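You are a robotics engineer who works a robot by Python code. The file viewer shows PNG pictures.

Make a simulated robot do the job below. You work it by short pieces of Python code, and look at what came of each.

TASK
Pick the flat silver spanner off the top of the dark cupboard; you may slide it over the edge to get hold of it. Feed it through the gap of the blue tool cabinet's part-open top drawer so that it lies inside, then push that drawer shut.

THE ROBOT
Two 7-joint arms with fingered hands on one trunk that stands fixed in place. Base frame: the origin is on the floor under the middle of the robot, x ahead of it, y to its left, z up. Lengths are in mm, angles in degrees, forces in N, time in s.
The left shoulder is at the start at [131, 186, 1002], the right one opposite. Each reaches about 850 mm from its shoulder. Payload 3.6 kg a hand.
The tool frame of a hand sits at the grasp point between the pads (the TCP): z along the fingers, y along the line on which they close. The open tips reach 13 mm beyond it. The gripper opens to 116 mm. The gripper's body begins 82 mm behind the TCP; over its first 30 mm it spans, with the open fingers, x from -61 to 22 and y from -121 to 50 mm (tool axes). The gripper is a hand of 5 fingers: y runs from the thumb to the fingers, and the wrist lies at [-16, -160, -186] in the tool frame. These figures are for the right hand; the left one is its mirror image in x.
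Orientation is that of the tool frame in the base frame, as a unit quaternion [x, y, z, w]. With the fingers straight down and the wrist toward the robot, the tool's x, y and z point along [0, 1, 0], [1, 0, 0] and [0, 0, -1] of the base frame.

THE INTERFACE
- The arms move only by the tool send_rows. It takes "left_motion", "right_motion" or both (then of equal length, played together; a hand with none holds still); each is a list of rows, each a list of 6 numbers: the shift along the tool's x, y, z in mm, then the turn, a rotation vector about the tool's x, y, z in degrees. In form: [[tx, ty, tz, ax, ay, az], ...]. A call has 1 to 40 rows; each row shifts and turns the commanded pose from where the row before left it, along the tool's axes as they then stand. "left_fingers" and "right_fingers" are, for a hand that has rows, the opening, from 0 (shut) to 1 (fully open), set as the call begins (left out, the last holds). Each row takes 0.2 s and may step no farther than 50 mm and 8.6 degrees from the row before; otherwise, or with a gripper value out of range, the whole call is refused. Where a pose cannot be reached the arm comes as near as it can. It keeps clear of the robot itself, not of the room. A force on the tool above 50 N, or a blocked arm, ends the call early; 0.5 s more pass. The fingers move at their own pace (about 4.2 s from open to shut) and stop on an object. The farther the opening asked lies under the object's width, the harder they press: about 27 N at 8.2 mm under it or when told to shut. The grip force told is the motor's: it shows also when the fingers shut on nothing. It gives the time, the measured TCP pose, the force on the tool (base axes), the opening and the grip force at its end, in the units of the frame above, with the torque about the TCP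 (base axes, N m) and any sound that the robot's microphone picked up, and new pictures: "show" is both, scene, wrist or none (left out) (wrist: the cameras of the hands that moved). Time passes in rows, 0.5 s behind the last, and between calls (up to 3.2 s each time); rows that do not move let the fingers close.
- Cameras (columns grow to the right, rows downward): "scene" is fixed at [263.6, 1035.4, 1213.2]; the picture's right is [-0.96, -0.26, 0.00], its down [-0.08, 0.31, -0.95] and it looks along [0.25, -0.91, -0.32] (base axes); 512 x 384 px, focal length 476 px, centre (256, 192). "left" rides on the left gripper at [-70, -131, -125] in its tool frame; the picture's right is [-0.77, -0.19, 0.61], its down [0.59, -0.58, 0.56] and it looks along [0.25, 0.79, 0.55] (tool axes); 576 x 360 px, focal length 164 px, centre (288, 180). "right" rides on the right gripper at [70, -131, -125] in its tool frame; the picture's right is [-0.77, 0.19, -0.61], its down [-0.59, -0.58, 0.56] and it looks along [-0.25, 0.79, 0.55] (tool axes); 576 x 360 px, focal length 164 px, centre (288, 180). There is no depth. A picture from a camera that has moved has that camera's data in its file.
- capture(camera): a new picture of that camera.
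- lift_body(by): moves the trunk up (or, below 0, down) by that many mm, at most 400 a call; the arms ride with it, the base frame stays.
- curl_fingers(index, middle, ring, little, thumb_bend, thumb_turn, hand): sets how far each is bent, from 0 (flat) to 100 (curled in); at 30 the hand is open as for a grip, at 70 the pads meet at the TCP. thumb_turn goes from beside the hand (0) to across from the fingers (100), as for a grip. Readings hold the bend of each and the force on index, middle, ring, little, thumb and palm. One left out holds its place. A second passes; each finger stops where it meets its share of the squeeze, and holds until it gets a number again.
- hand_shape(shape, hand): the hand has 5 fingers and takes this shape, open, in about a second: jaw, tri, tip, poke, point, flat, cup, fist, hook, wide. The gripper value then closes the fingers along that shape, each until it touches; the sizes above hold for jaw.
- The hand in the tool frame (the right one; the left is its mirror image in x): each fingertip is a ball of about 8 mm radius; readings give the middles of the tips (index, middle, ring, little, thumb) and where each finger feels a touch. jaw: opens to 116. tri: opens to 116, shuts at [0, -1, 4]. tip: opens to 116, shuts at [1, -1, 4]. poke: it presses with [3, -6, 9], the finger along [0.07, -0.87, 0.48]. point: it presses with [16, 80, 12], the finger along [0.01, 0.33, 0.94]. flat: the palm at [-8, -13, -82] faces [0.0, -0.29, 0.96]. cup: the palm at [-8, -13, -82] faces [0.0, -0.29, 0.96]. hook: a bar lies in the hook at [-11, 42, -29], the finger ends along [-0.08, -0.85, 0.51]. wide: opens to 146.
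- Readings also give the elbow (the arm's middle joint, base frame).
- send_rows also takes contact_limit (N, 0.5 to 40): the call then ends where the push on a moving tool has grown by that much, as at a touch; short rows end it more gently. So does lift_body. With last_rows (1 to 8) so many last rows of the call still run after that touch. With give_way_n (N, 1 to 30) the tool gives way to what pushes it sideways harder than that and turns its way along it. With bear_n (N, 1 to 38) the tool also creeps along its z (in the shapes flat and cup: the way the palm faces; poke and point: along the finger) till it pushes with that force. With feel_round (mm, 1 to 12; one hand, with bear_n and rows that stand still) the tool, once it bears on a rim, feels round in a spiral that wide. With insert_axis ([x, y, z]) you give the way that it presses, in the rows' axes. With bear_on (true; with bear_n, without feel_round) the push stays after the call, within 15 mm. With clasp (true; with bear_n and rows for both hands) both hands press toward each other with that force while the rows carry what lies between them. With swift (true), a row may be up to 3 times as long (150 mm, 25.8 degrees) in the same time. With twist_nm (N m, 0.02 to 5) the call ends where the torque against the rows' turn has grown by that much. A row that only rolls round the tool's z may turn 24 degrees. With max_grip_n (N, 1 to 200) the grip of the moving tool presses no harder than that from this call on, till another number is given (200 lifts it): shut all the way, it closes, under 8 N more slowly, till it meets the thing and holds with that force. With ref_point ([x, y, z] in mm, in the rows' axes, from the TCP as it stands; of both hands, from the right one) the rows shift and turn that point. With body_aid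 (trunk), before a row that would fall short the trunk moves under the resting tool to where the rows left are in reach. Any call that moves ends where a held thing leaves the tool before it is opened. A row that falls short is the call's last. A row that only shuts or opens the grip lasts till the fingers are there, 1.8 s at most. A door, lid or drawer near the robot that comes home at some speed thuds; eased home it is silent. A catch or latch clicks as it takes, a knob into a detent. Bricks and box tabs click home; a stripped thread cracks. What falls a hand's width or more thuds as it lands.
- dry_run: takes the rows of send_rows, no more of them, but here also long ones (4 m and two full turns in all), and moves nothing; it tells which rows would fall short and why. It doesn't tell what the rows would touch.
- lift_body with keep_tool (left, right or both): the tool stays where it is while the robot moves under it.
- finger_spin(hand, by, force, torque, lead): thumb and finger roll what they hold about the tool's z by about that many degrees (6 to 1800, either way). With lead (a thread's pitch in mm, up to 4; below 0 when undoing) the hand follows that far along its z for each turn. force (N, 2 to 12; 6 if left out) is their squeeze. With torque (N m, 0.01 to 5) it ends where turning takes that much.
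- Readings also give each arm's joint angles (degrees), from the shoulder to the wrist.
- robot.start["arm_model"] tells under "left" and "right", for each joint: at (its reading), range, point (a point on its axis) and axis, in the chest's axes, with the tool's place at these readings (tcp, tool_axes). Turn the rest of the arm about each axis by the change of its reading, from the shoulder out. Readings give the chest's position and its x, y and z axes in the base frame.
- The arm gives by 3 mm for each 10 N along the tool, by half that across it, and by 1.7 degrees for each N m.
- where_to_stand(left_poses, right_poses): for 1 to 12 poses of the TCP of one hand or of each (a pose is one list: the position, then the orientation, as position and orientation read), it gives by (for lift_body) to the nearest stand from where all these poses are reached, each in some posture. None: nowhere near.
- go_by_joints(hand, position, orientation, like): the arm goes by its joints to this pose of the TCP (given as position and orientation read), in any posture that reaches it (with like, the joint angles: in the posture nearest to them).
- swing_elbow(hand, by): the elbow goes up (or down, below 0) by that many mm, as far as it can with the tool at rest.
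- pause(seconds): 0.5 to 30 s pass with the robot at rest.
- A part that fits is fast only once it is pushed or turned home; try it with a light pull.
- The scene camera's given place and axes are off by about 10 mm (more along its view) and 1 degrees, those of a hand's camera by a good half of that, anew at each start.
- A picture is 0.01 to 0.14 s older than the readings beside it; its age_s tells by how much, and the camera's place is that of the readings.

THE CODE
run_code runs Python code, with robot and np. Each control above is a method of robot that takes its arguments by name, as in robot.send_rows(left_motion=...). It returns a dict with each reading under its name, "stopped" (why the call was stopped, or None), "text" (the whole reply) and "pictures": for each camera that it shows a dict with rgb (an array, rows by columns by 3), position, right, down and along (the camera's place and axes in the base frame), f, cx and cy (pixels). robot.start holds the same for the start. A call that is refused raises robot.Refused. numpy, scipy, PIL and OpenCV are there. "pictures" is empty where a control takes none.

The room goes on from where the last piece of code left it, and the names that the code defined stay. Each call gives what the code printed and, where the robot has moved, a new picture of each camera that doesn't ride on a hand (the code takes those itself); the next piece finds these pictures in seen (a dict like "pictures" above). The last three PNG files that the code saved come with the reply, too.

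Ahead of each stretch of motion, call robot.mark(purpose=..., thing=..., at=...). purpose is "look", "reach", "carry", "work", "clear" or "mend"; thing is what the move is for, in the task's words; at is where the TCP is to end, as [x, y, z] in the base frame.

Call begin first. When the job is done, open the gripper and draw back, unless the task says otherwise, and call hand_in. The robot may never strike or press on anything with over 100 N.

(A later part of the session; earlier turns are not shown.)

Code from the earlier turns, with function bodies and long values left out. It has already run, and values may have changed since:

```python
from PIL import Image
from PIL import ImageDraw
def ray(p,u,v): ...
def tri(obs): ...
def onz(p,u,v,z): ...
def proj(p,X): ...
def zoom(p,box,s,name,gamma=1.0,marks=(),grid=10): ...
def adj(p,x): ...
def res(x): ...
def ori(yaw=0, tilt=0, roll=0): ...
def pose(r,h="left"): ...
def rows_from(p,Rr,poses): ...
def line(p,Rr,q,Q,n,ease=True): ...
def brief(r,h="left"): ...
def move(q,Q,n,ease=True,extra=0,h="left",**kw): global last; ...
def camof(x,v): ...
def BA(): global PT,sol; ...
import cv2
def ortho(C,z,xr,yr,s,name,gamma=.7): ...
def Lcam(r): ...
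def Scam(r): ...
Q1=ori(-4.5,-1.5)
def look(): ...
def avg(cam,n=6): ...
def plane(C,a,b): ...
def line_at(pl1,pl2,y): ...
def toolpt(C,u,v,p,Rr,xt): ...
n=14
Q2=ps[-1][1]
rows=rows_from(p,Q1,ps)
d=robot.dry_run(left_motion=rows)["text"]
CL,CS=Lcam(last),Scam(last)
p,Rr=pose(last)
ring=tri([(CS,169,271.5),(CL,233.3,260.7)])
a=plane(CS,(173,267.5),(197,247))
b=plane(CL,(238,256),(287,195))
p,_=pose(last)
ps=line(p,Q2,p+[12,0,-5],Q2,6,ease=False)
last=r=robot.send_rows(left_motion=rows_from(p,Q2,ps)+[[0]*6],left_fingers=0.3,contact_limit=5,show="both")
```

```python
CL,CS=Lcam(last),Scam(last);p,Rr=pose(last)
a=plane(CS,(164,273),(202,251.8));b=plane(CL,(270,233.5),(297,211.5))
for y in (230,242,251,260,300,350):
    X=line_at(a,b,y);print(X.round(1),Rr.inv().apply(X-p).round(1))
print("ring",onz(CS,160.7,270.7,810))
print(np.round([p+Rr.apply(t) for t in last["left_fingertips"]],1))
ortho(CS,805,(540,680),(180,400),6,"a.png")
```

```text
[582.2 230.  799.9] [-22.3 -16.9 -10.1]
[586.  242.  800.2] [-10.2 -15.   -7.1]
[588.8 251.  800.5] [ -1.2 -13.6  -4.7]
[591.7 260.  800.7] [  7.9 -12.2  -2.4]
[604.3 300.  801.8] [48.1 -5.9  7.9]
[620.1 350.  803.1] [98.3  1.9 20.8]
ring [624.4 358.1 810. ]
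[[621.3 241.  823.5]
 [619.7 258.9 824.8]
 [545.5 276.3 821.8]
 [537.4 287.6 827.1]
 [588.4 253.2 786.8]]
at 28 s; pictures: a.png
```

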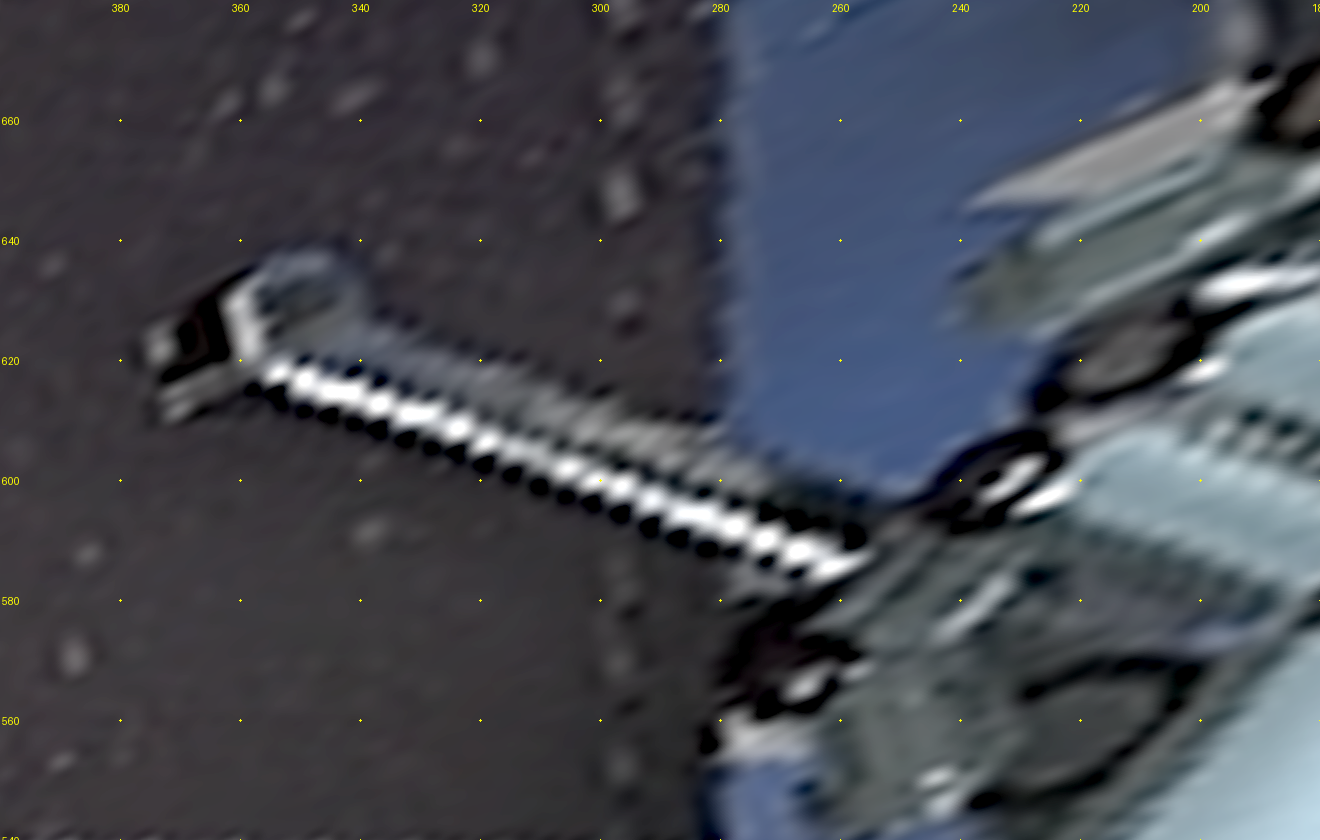

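```python
robot.mark(purpose="reach",thing="flat silver spanner",at=[596,250,808])
p,_=pose(last);Q3=ori(-4,-50,6)
ps=line(p,Q2,p+[-4.5,-1.7,0.3],Q3,3,ease=False)
last=r=robot.send_rows(left_motion=rows_from(p,Q2,ps)+[[0]*6]*8,left_fingers=0.0,max_grip_n=14,show="both")
brief(r)
zoom(r["pictures"]["left"],(200,120,420,300),6,"a.png",0.7)
zoom(r["pictures"]["scene"],(140,200,260,300),10,"c.png",0.7)
```

```text
stopped: None t 30.5
  left_position [596.3, 249.8, 808.1]
  left_orientation [0.675, 0.603, 0.324, 0.275]
  left_force [1.3, -1.3, 2.0]
  left_mean force [0.58, -0.25, 1.43]
  left_torque [0.0, -0.05, 0.02]
  left_gripper_width 5.5
  left_grasp_force 14.1
  left_shape tri
  left_bend [71.0, 70.0, 100.0, 100.0, 64.0, 100.0]
  left_finger forces [3.7, 5.7, 0.1, 0.0, 7.3, 0.0]
  left_fingertips [[-9.7, 6.1, 4.1], [9.4, 8.7, 3.8], [25.5, -27.9, -63.2], [37.8, -28.3, -70.9], [-1.1, -10.0, 2.5]]
  left_touch [[-8.5, 0.4, 5.5], [10.5, 1.6, 9.2], None, None, [-0.5, -3.1, 2.5]]
  left_joint angles [4.9, 32.5, 3.0, 127.8, -14.9, -19.8, 39.7]
  left_elbow [83.7, 358.6, 724.1]
at 30 s; pictures: scene, a.png, c.png
```

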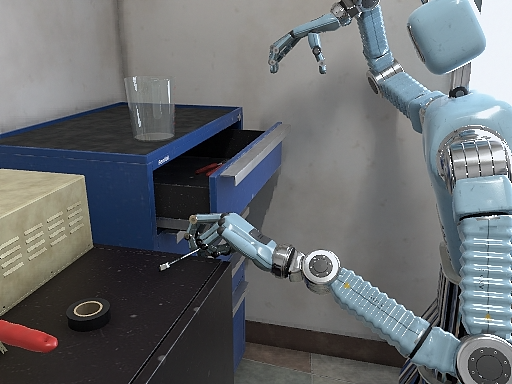

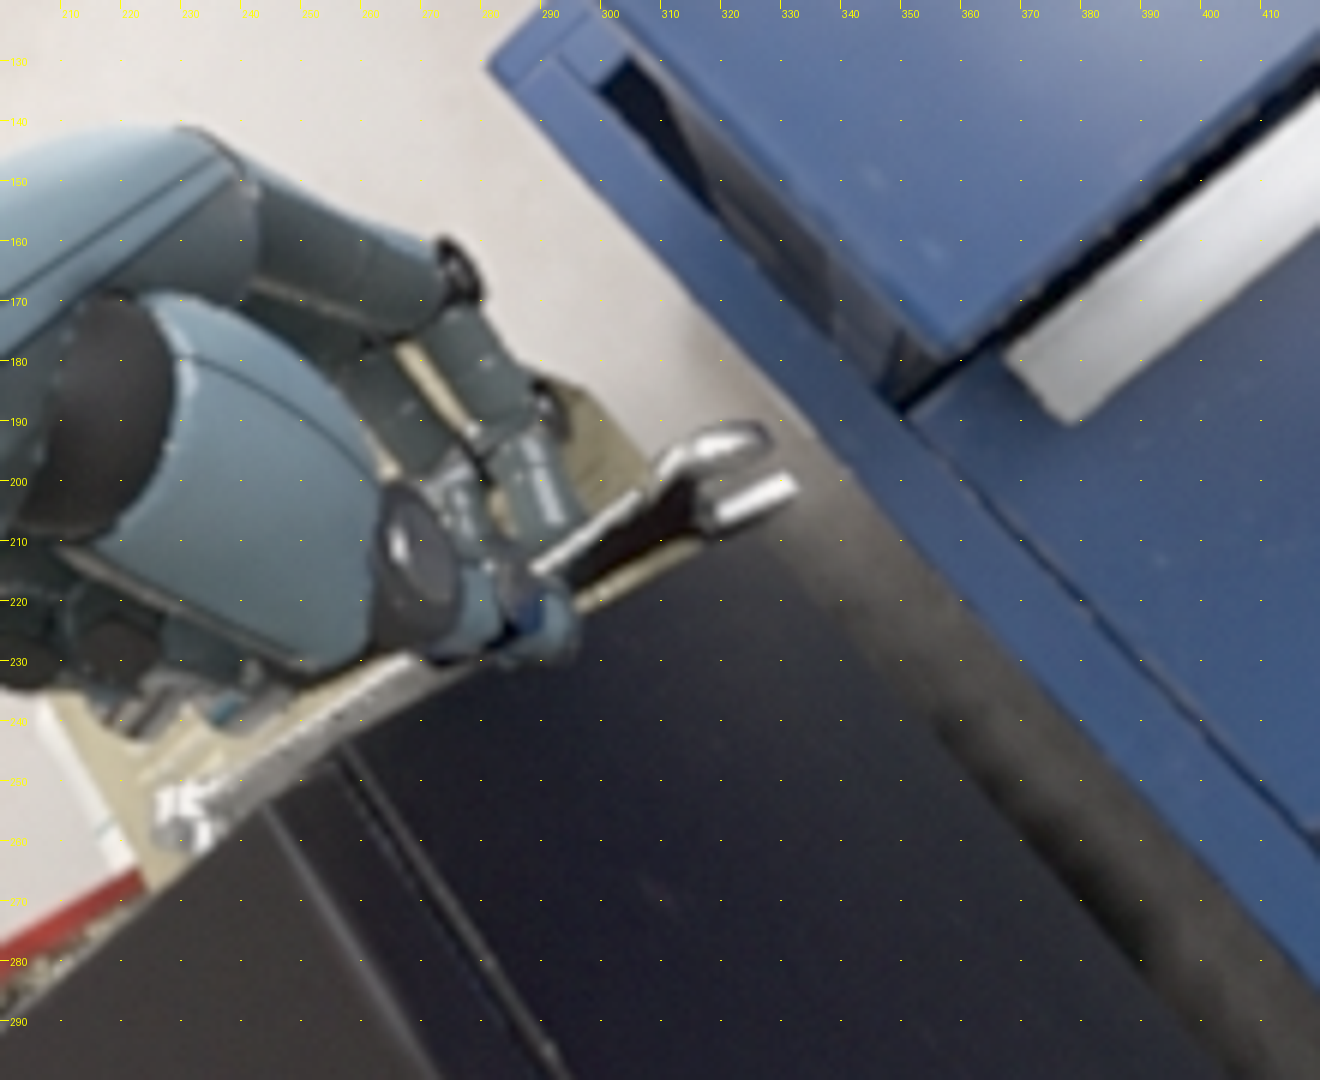

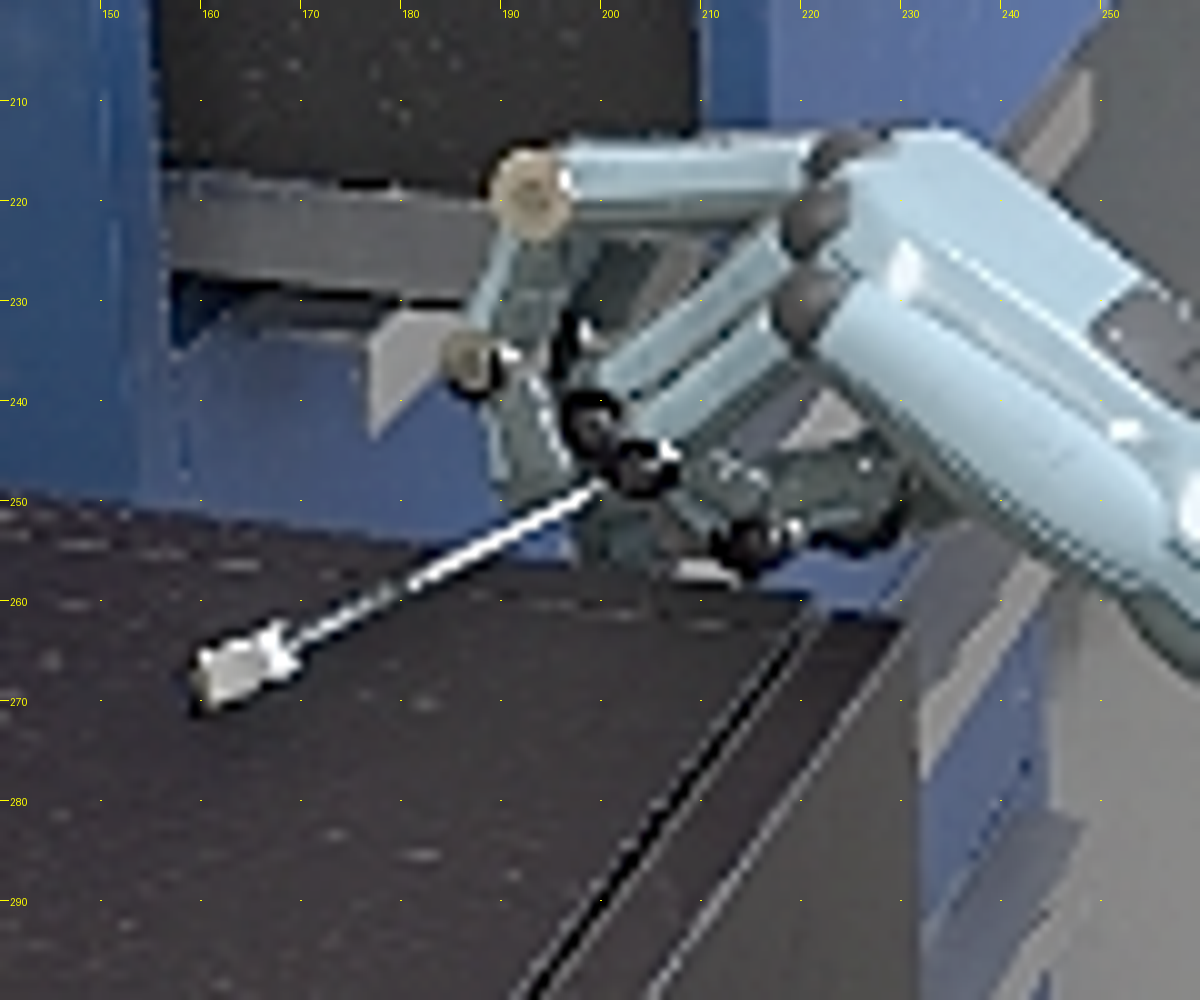

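```python
rP=last
CL,CS=Lcam(last),Scam(last);p,Rr=pose(last)
a=plane(CS,(170,264),(200,248.5));b=plane(CL,(240,248),(305,203))
for y in (240,250,260,300,350):
    X=line_at(a,b,y);print(X.round(1),Rr.inv().apply(X-p).round(1))
robot.mark(purpose="carry",thing="flat silver spanner",at=[640,-20,820])
ps=line(p,Q3,p+[3,0,24],Q3,5)
last=r=robot.send_rows(left_motion=rows_from(p,Q3,ps),show="both")
brief(r)
zoom(r["pictures"]["left"],(200,120,420,300),6,"a.png",0.7)
zoom(r["pictures"]["scene"],(140,190,260,290),10,"c.png",0.7)
```

```text
[592.  240.  804.9] [-10.3  -4.   -1.4]
[594.  250.  806.1] [-0.2 -3.  -0.5]
[596.  260.  807.3] [10.  -2.   0.5]
[604.1 300.  812.1] [50.7  1.9  4.4]
[614.1 350.  818.2] [101.6   6.9   9.2]
stopped: None t 32.0
  left_position [598.5, 250.6, 832.3]
  left_orientation [0.676, 0.603, 0.322, 0.275]
  left_force [-0.1, -0.7, -1.2]
  left_torque [0.0, 0.02, -0.03]
  left_gripper_width 9.3
  left_grasp_force 13.6
  left_shape tri
  left_bend [71.0, 71.0, 100.0, 100.0, 64.0, 100.0]
  left_finger forces [4.3, 2.8, 0.0, 0.0, 7.7, 0.1]
  left_fingertips [[-9.7, 6.1, 4.1], [10.0, 4.9, 4.0], [26.5, -23.9, -65.0], [38.6, -27.2, -71.3], [-1.1, -10.0, 2.5]]
  left_touch [[-8.8, 0.0, 3.0], [9.1, 0.8, 4.9], None, None, [-0.2, -3.7, 4.7]]
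  left_joint angles [6.8, 35.9, 3.5, 130.3, -12.0, -24.4, 40.0]
  left_elbow [98.1, 374.7, 733.4]
at 32 s; pictures: scene, a.png, c.png
```

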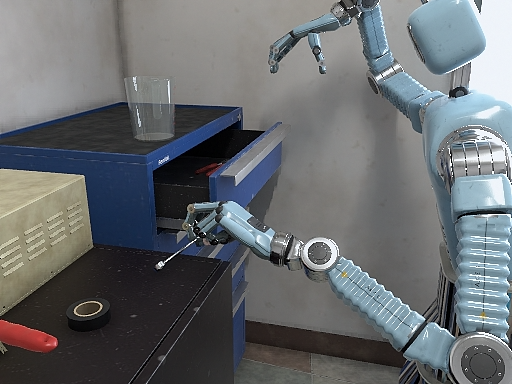

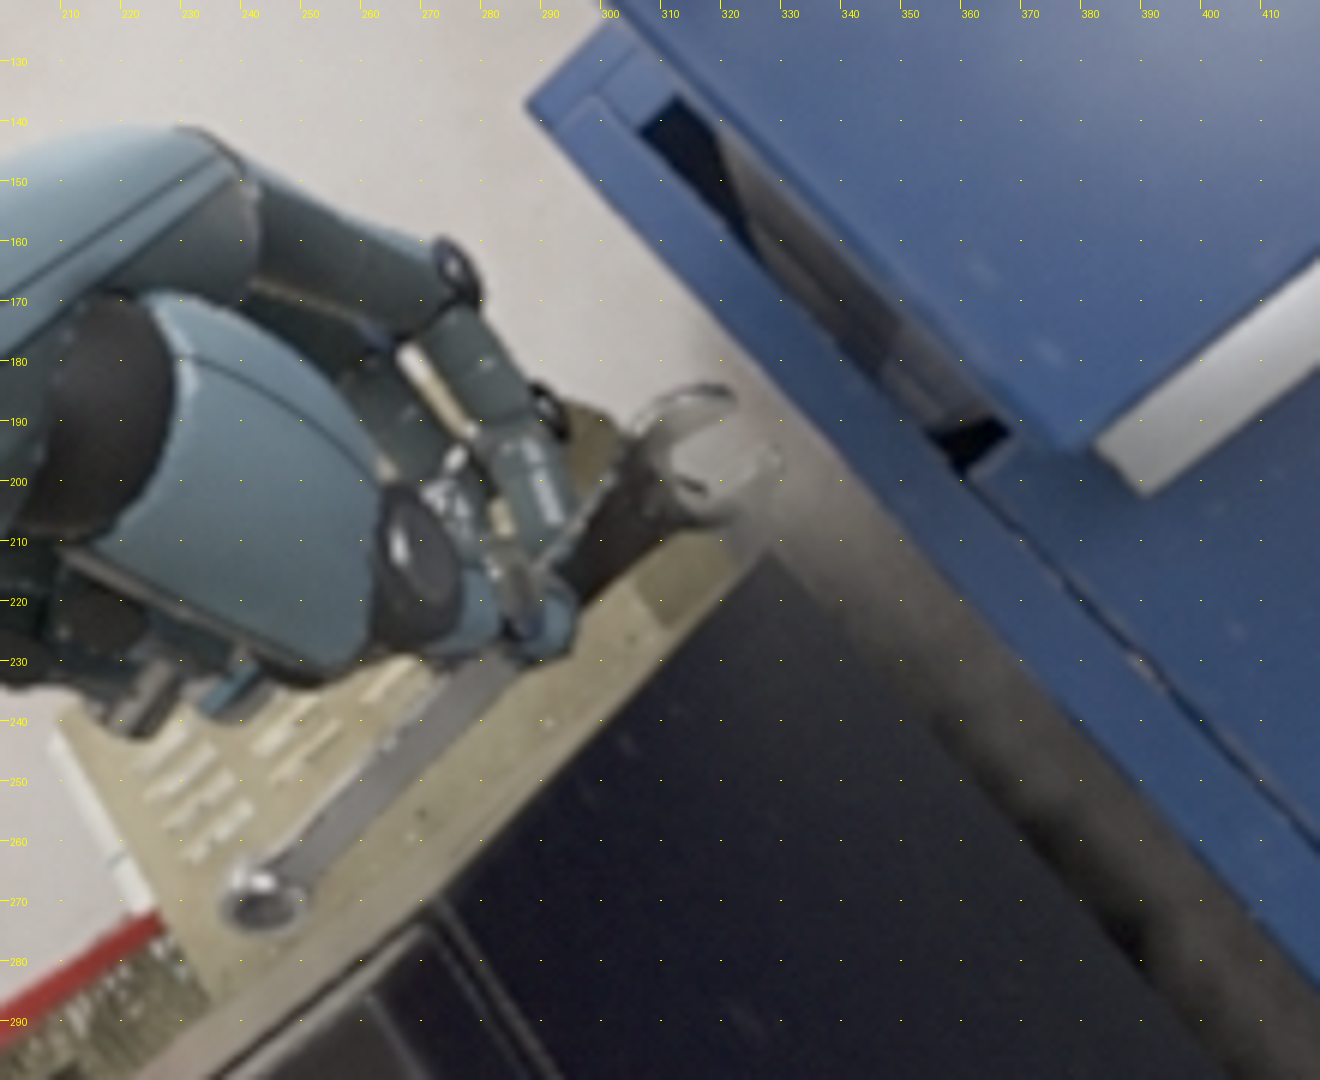

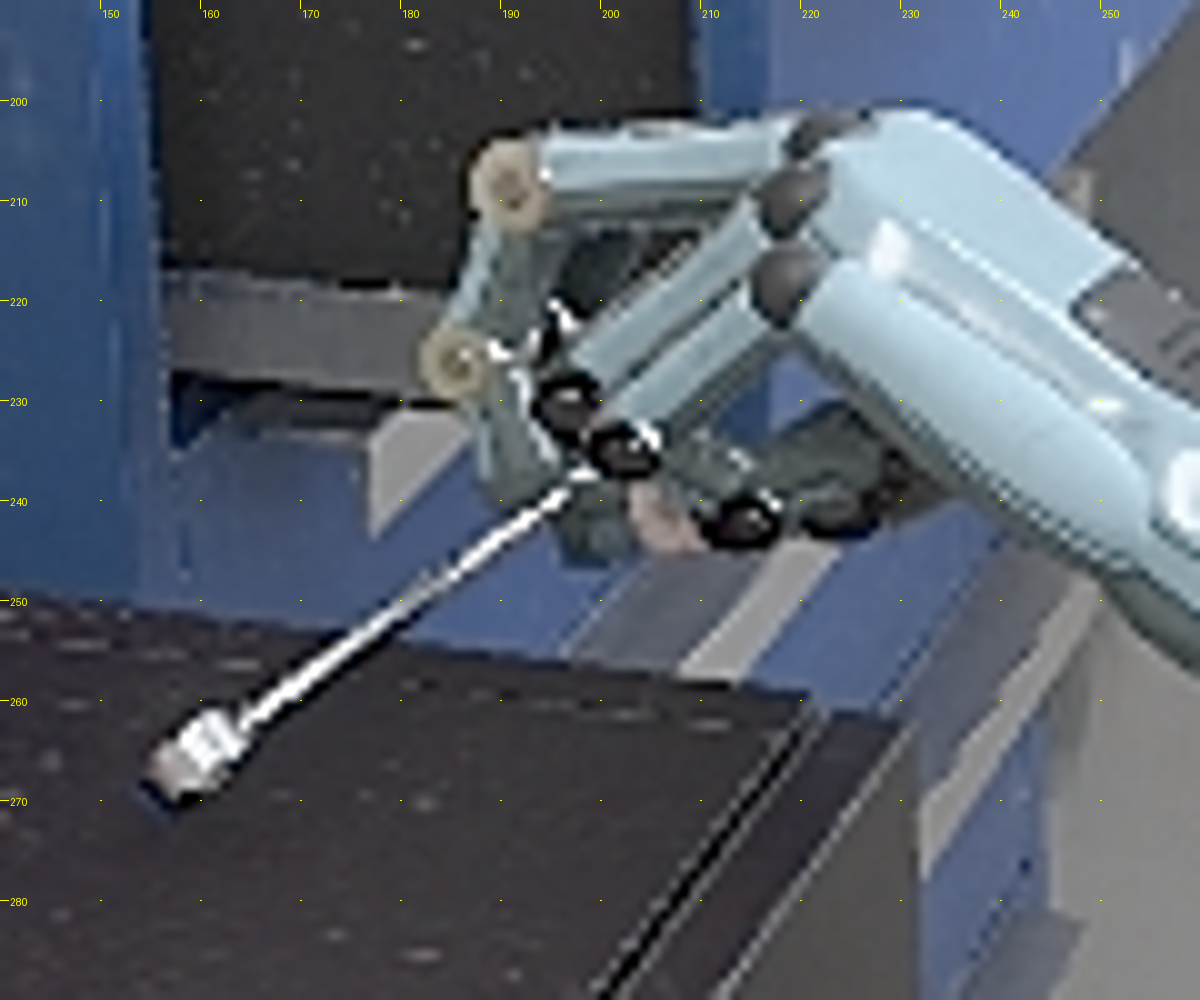

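```python
CL,CS=Lcam(last),Scam(last);p,Rr=pose(last);rQ=last
a=plane(CS,(165,261.3),(198,237.8));b=plane(CL,(248,261),(302,199.5))
for y in (240,250,260,300,350):
    X=line_at(a,b,y);print(X.round(1),Rr.inv().apply(X-p).round(1))
X,e=tri([(CS,159.3,265.7),(CL,243.5,269.3)]);print("ring",X,e,Rr.inv().apply(X-p).round(1))
def toolortho(r,yt,name,s=6,xr=(-60,140),zr=(-40,110)):
    C=Lcam(r);p,Rr=pose(r)
    xs=np.arange(xr[1],xr[0],-1/s);zs=np.arange(zr[0],zr[1],1/s)
    Z,X=np.meshgrid(zs,xs,indexing="ij");T=np.stack([X,np.full_like(X,yt),Z],-1)
    D=T@Rr.as_matrix().T+p-C["position"]
    zz=D@C["along"];u=C["cx"]+C["f"]*(D@C["right"])/zz-.5;v=C["cy"]+C["f"]*(D@C["down"])/zz-.5
    a=cv2.remap(C["rgb"],u.astype(np.float32),v.astype(np.float32),cv2.INTER_CUBIC)
    im=Image.fromarray(((a/255.)**.7*255).astype(np.uint8));d=ImageDraw.Draw(im)
    for x in range(xr[0],xr[1],20):
        d.text(((xr[1]-x)*s-8,2),str(x),fill="yellow")
        for z in range(zr[0],zr[1],20):d.ellipse([(xr[1]-x)*s-1,(z-zr[0])*s-1,(xr[1]-x)*s+1,(z-zr[0])*s+1],fill="yellow")
    for z in range(zr[0],zr[1],20):d.text((2,(z-zr[0])*s-5),str(z),fill="yellow")
    for t in r.get("left_touch") or []:
        if t: d.ellipse([(xr[1]-t[0])*s-4,(t[2]-zr[0])*s-4,(xr[1]-t[0])*s+4,(t[2]-zr[0])*s+4],outline="red")
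    im.save(name)
toolortho(last,-3.5,"a.png")
```

```text
[594.  240.  829.6] [-11.1  -3.6  -1.9]
[596.9 250.  828.7] [-1.1 -3.7  1. ]
[599.7 260.  827.9] [ 8.9 -3.7  3.9]
[611.1 300.  824.3] [49.  -4.  15.6]
[625.4 350.  819.9] [99.1 -4.3 30.2]
ring [627.3 356.2 817.3] [1.1, 1.1] [105.1  -5.8  33.5]
at 32 s; pictures: a.png
```

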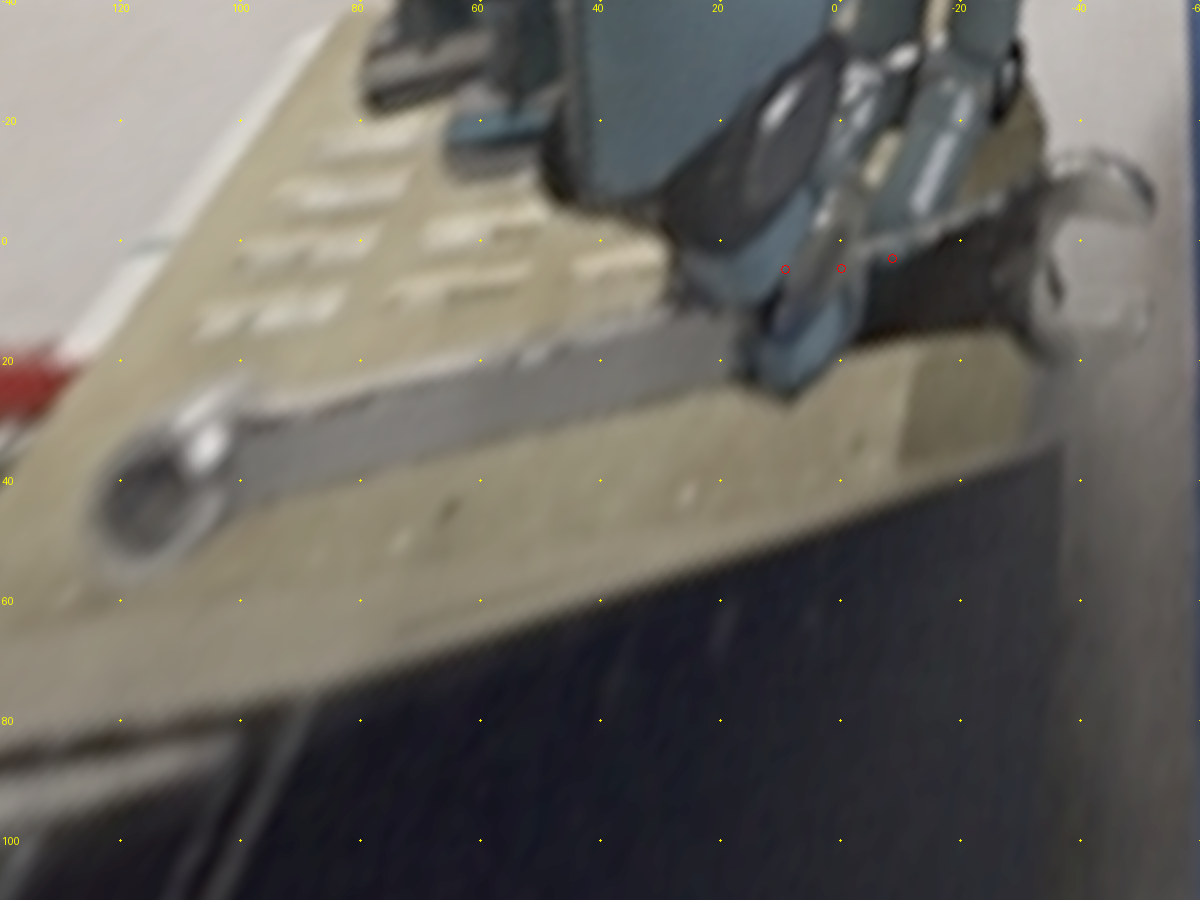

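```python
last=r=robot.pause(seconds=1.0);brief(r)
c=look();last["pictures"]=c["pictures"]
toolortho(last,-3.5,"a.png")
zoom(c["pictures"]["scene"],(140,190,260,290),10,"c.png",0.7)
```

```text
stopped: None t 33.0
  left_position [598.7, 250.6, 832.2]
  left_orientation [0.676, 0.603, 0.322, 0.275]
  left_force [-0.4, 0.3, -1.0]
  left_mean force [-0.09, 0.29, -0.53]
  left_torque [-0.03, 0.03, -0.02]
  left_gripper_width 9.3
  left_grasp_force 13.8
  left_shape tri
  left_bend [71.0, 71.0, 100.0, 100.0, 64.0, 100.0]
  left_finger forces [4.3, 2.9, 0.0, 0.0, 7.7, 0.0]
  left_fingertips [[-9.7, 6.1, 4.1], [10.0, 4.9, 4.0], [26.5, -23.9, -65.0], [38.6, -27.2, -71.3], [-1.1, -10.0, 2.5]]
  left_touch [[-9.8, 0.3, 2.8], [9.2, -0.5, 5.0], None, None, [0.1, -4.2, 4.6]]
  left_joint angles [6.8, 35.9, 3.5, 130.3, -12.0, -24.4, 40.0]
  left_elbow [98.1, 374.7, 733.4]
at 33 s; pictures: scene, a.png, c.png
```

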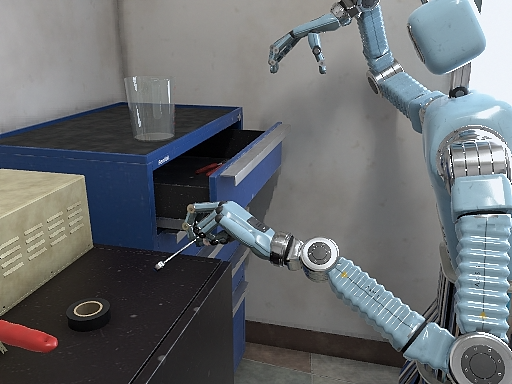

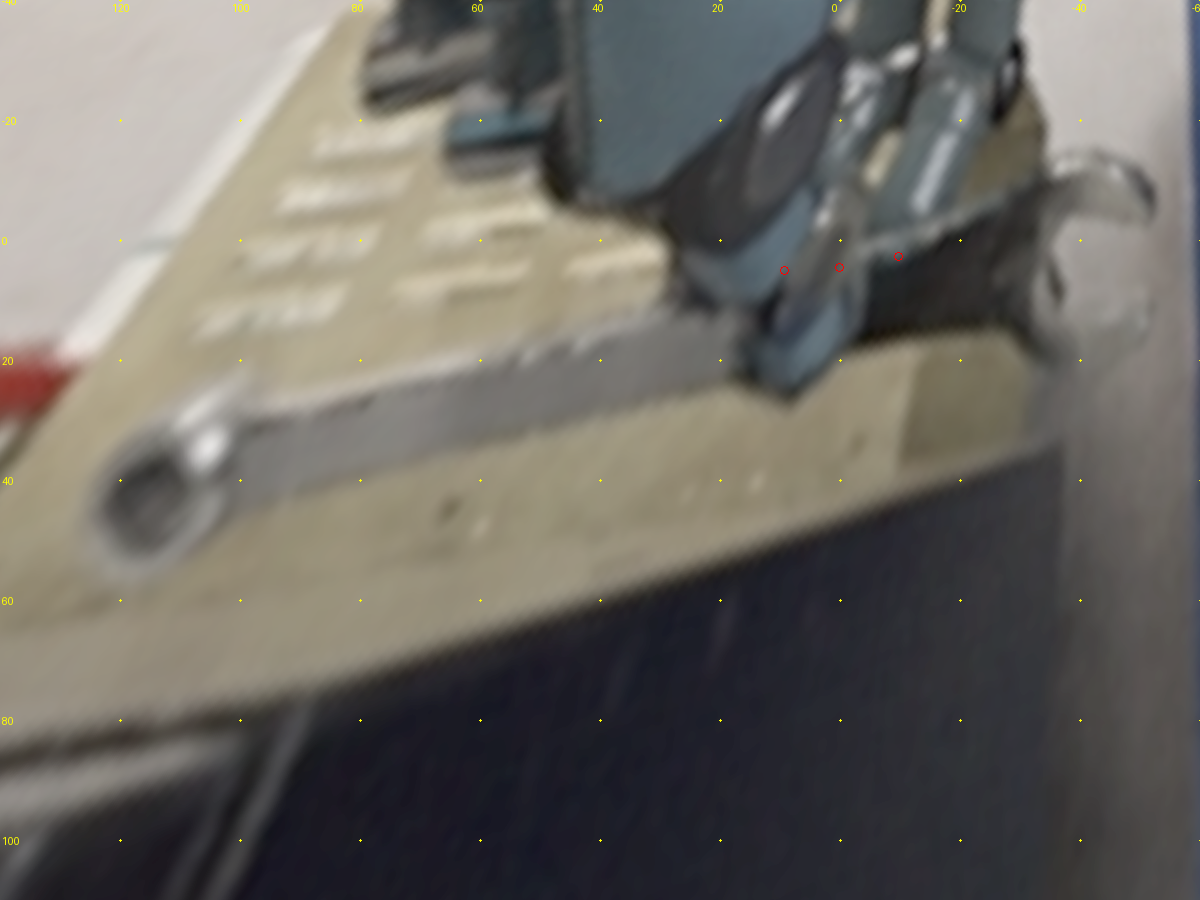

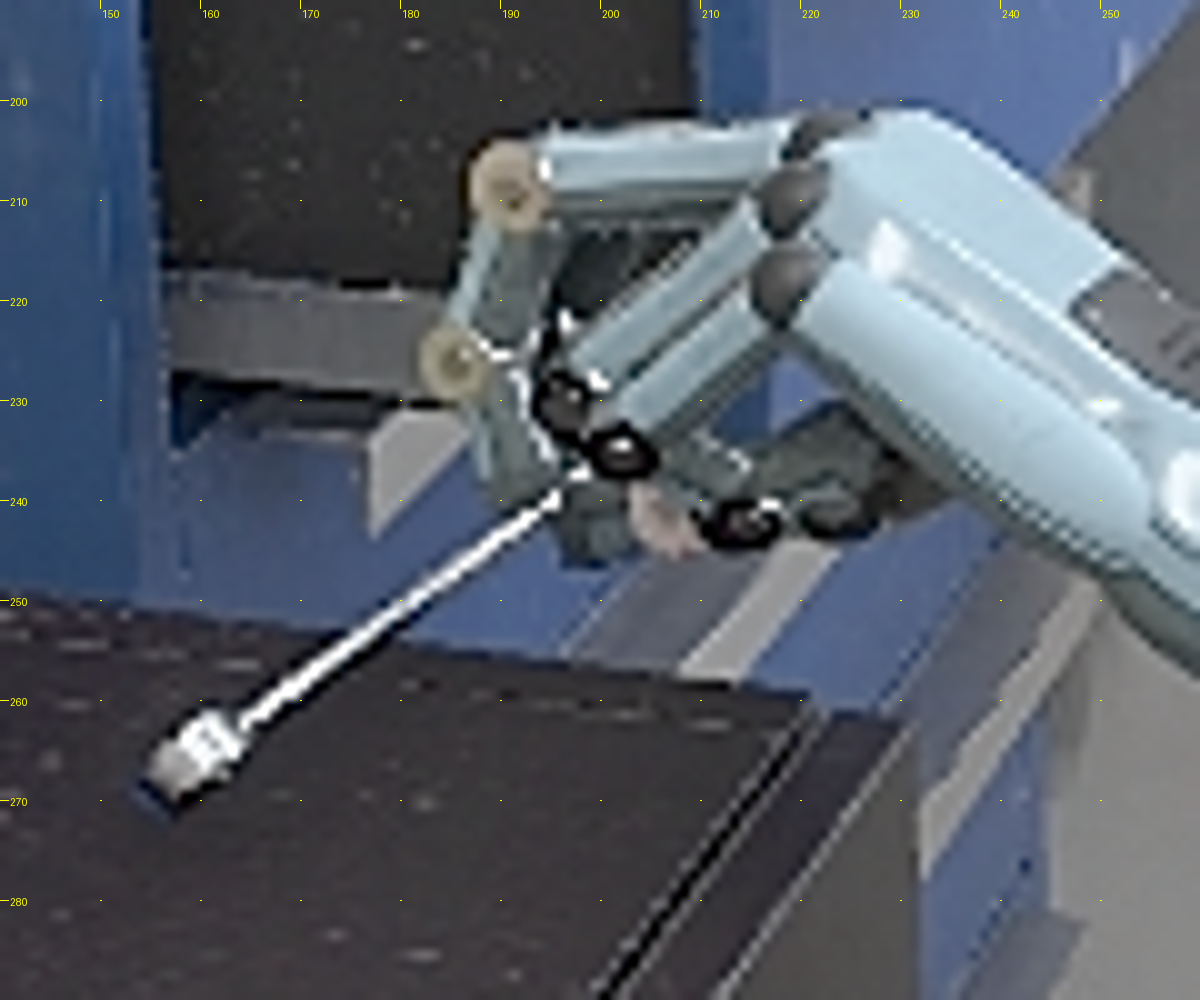

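```python
robot.mark(purpose="carry",thing="flat silver spanner",at=[640,-10,822])
p,_=pose(last);Q4=ori(0,5,6)
ps=line(p,Q3,[620,268,885],Q4,13)
rows=rows_from(p,Q3,ps)
Q5=ori(0,30,6)
d=robot.dry_run(left_motion=rows+rows_from(np.array([620,268,885.]),Q4,[([636,235,975],ori(0,22,6)),([638,-10,990],Q5),([640,-10,820],ori(0,30,12)),([640,-10,1000],Q5)]))["text"];print(d)
if d.startswith("every"):
    last=r=robot.send_rows(left_motion=rows,show="both")
    brief(r);toolortho(last,-3.5,"a.png")
```

```text
every row is in reach
left fingertips at the last pose, as now bent (base frame): [[643.0, -19.0, 992.0], [642.0, -1.0, 994.0], [651.0, 8.0, 1070.0], [652.0, 19.0, 1079.0], [630.0, -11.0, 1003.0]]
stopped: stopped in row 12 (left hand): the held thing left the tool; the commanded pose is now the measured one t 35.5
  left_position [617.9, 266.8, 881.4]
  left_orientation [0.706, 0.706, 0.021, -0.051]
  left_force [-0.1, -0.4, -0.5]
  left_torque [0.01, 0.02, 0.01]
  left_gripper_width 7.5
  left_grasp_force 0.0
  left_shape tri
  left_bend [71.0, 71.0, 97.0, 98.0, 64.0, 100.0]
  left_finger forces [0.0, 0.1, 0.0, 0.0, 0.0, 0.0]
  left_fingertips [[-8.4, 4.2, 3.3], [10.4, 4.1, 3.9], [25.7, -27.1, -55.1], [37.3, -30.6, -63.3], [0.3, -11.0, 2.9]]
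  left_joint angles [55.9, 66.3, -9.0, 117.9, 50.3, -94.1, 37.8]
  left_elbow [299.7, 439.6, 919.8]
at 36 s; pictures: scene, a.png
```

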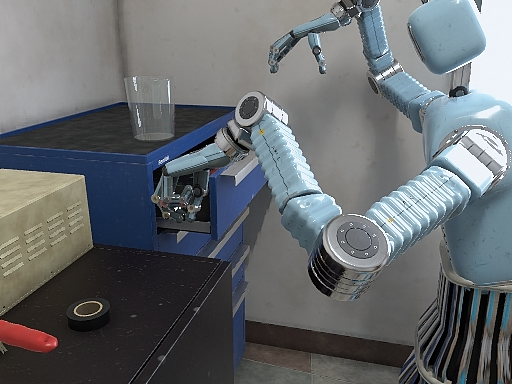

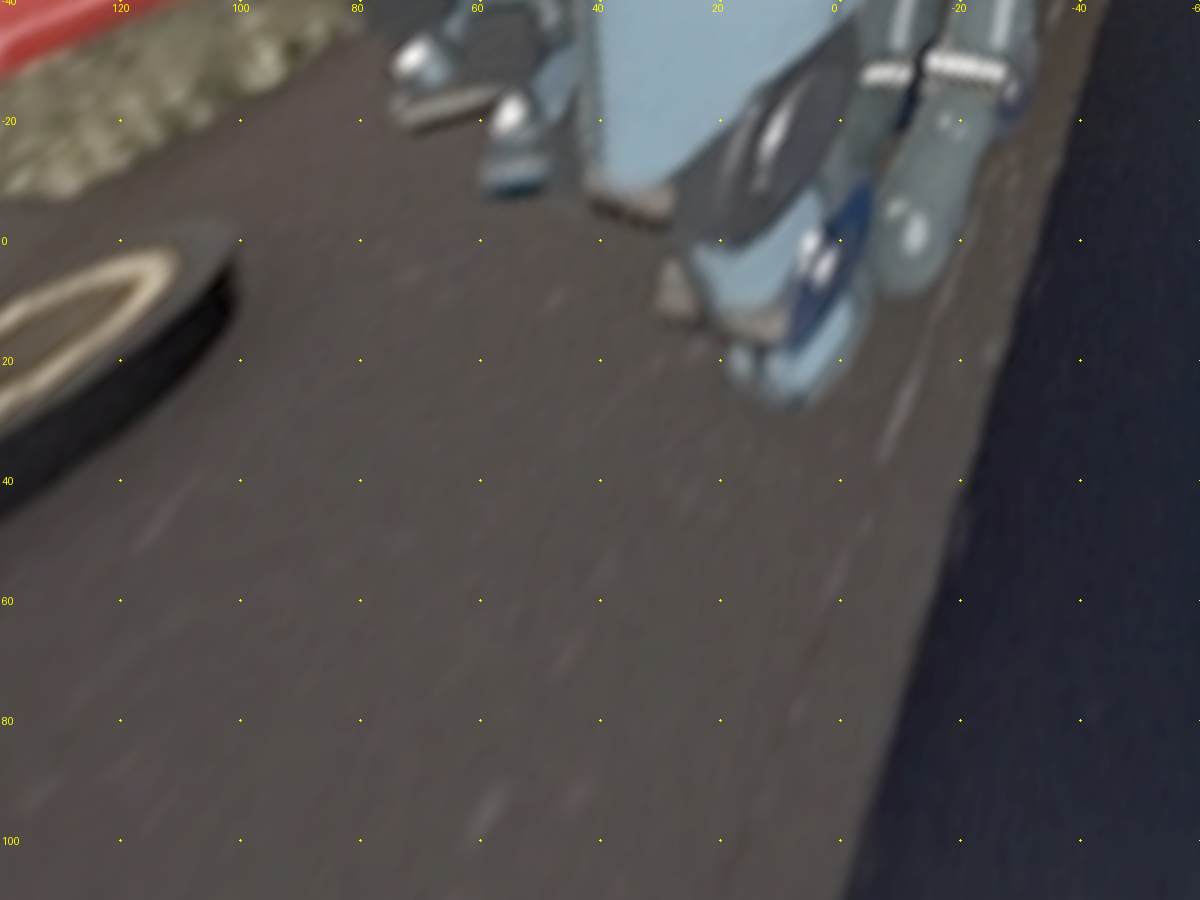

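```python
print(last["text"])
rD=last
last=robot.pause(seconds=1.0);print(last["text"][-600:], [k for k in last if "sound" in k])
c=look();last["pictures"]=c["pictures"];c["pictures"]["right"]=robot.capture(camera="right")["pictures"]["right"]
zoom(rD["pictures"]["left"],(0,0,576,360),3,"a.png",0.6,grid=50)
zoom(c["pictures"]["left"],(0,0,576,360),3,"b.png",0.6,grid=50)
zoom(c["pictures"]["right"],(0,0,576,360),3,"c.png",0.6,grid=50)
```

```text
clock: 35.5
left_position: [617.9, 266.8, 881.4]
left_orientation: [0.706, 0.706, 0.021, -0.051]
left_force: [-0.1, -0.4, -0.5]
left_torque: [0.01, 0.02, 0.01]
left_gripper_width: 7.5
left_grasp_force: 0.0
left_shape: tri
left_bend: [71.0, 71.0, 97.0, 98.0, 64.0, 100.0]
left_finger forces: [0.0, 0.1, 0.0, 0.0, 0.0, 0.0]
left_fingertips: [[-8.4, 4.2, 3.3], [10.4, 4.1, 3.9], [25.7, -27.1, -55.1], [37.3, -30.6, -63.3], [0.3, -11.0, 2.9]]
left_joint angles: [55.9, 66.3, -9.0, 117.9, 50.3, -94.1, 37.8]
left_elbow: [299.7, 439.6, 919.8]
right_position: [504.4, -267.2, 1112.5]
right_orientation: [0.707, 0.707, 0.0, 0.0]
right_force: [-0.5, 0.5, -0.4]
right_torque: [-0.02, -0.01, 0.03]
right_gripper_width: 115.7
right_grasp_force: 0.1
right_shape: jaw
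right_bend: [30.0, 30.0, 30.0, 30.0, 30.0, 98.0]
right_finger forces: [0.1, 0.0, 0.0, 0.0, 0.0, 0.0]
right_fingertips: [[9.1, 66.4, 4.9], [-9.9, 65.6, 4.7], [-28.1, 66.0, 0.1], [-43.3, 65.3, -19.9], [-0.6, -67.3, 3.8]]
right_joint angles: [90.0, 86.5, -7.9, 113.5, 85.5, -109.8, 45.1]
right_elbow: [273.2, -453.9, 1078.4]
left joints allow a turn about the tool's z of: [100.0, -120.0]
trunk travel left (down, up): [-188.0, 575.0]
chest position: [87.2, -0.9, 995.5]
chest axes: [[0.9573, 0.0, -0.2891], [0.0001, 1.0, 0.0002], [0.2891, -0.0002, 0.9573]]
stopped in row 12 (left hand): the held thing left the tool; the commanded pose is now the measured one
[-0.03, 0.07, -0.01]
right_torque: [-0.01, 0.02, 0.02]
right_gripper_width: 115.7
right_grasp_force: 0.1
right_shape: jaw
right_bend: [30.0, 30.0, 30.0, 30.0, 30.0, 98.0]
right_finger forces: [0.0, 0.0, 0.0, 0.1, 0.0, 0.0]
right_fingertips: [[9.1, 66.4, 4.9], [-9.9, 65.6, 4.7], [-28.1, 66.0, 0.1], [-43.3, 65.3, -19.9], [-0.6, -67.3, 3.8]]
right_joint angles: [90.0, 86.5, -7.9, 113.4, 85.6, -109.8, 45.1]
right_elbow: [273.2, -453.9, 1078.4]
trunk travel left (down, up): [-188.0, 575.0]
chest position: [87.1, -0.7, 995.5]
chest axes: [[0.9573, 0.0, -0.289], [0.0, 1.0, 0.0], [0.289, 0.0, 0.9573]] []
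at 38 s; pictures: scene, a.png, b.png, c.png
```

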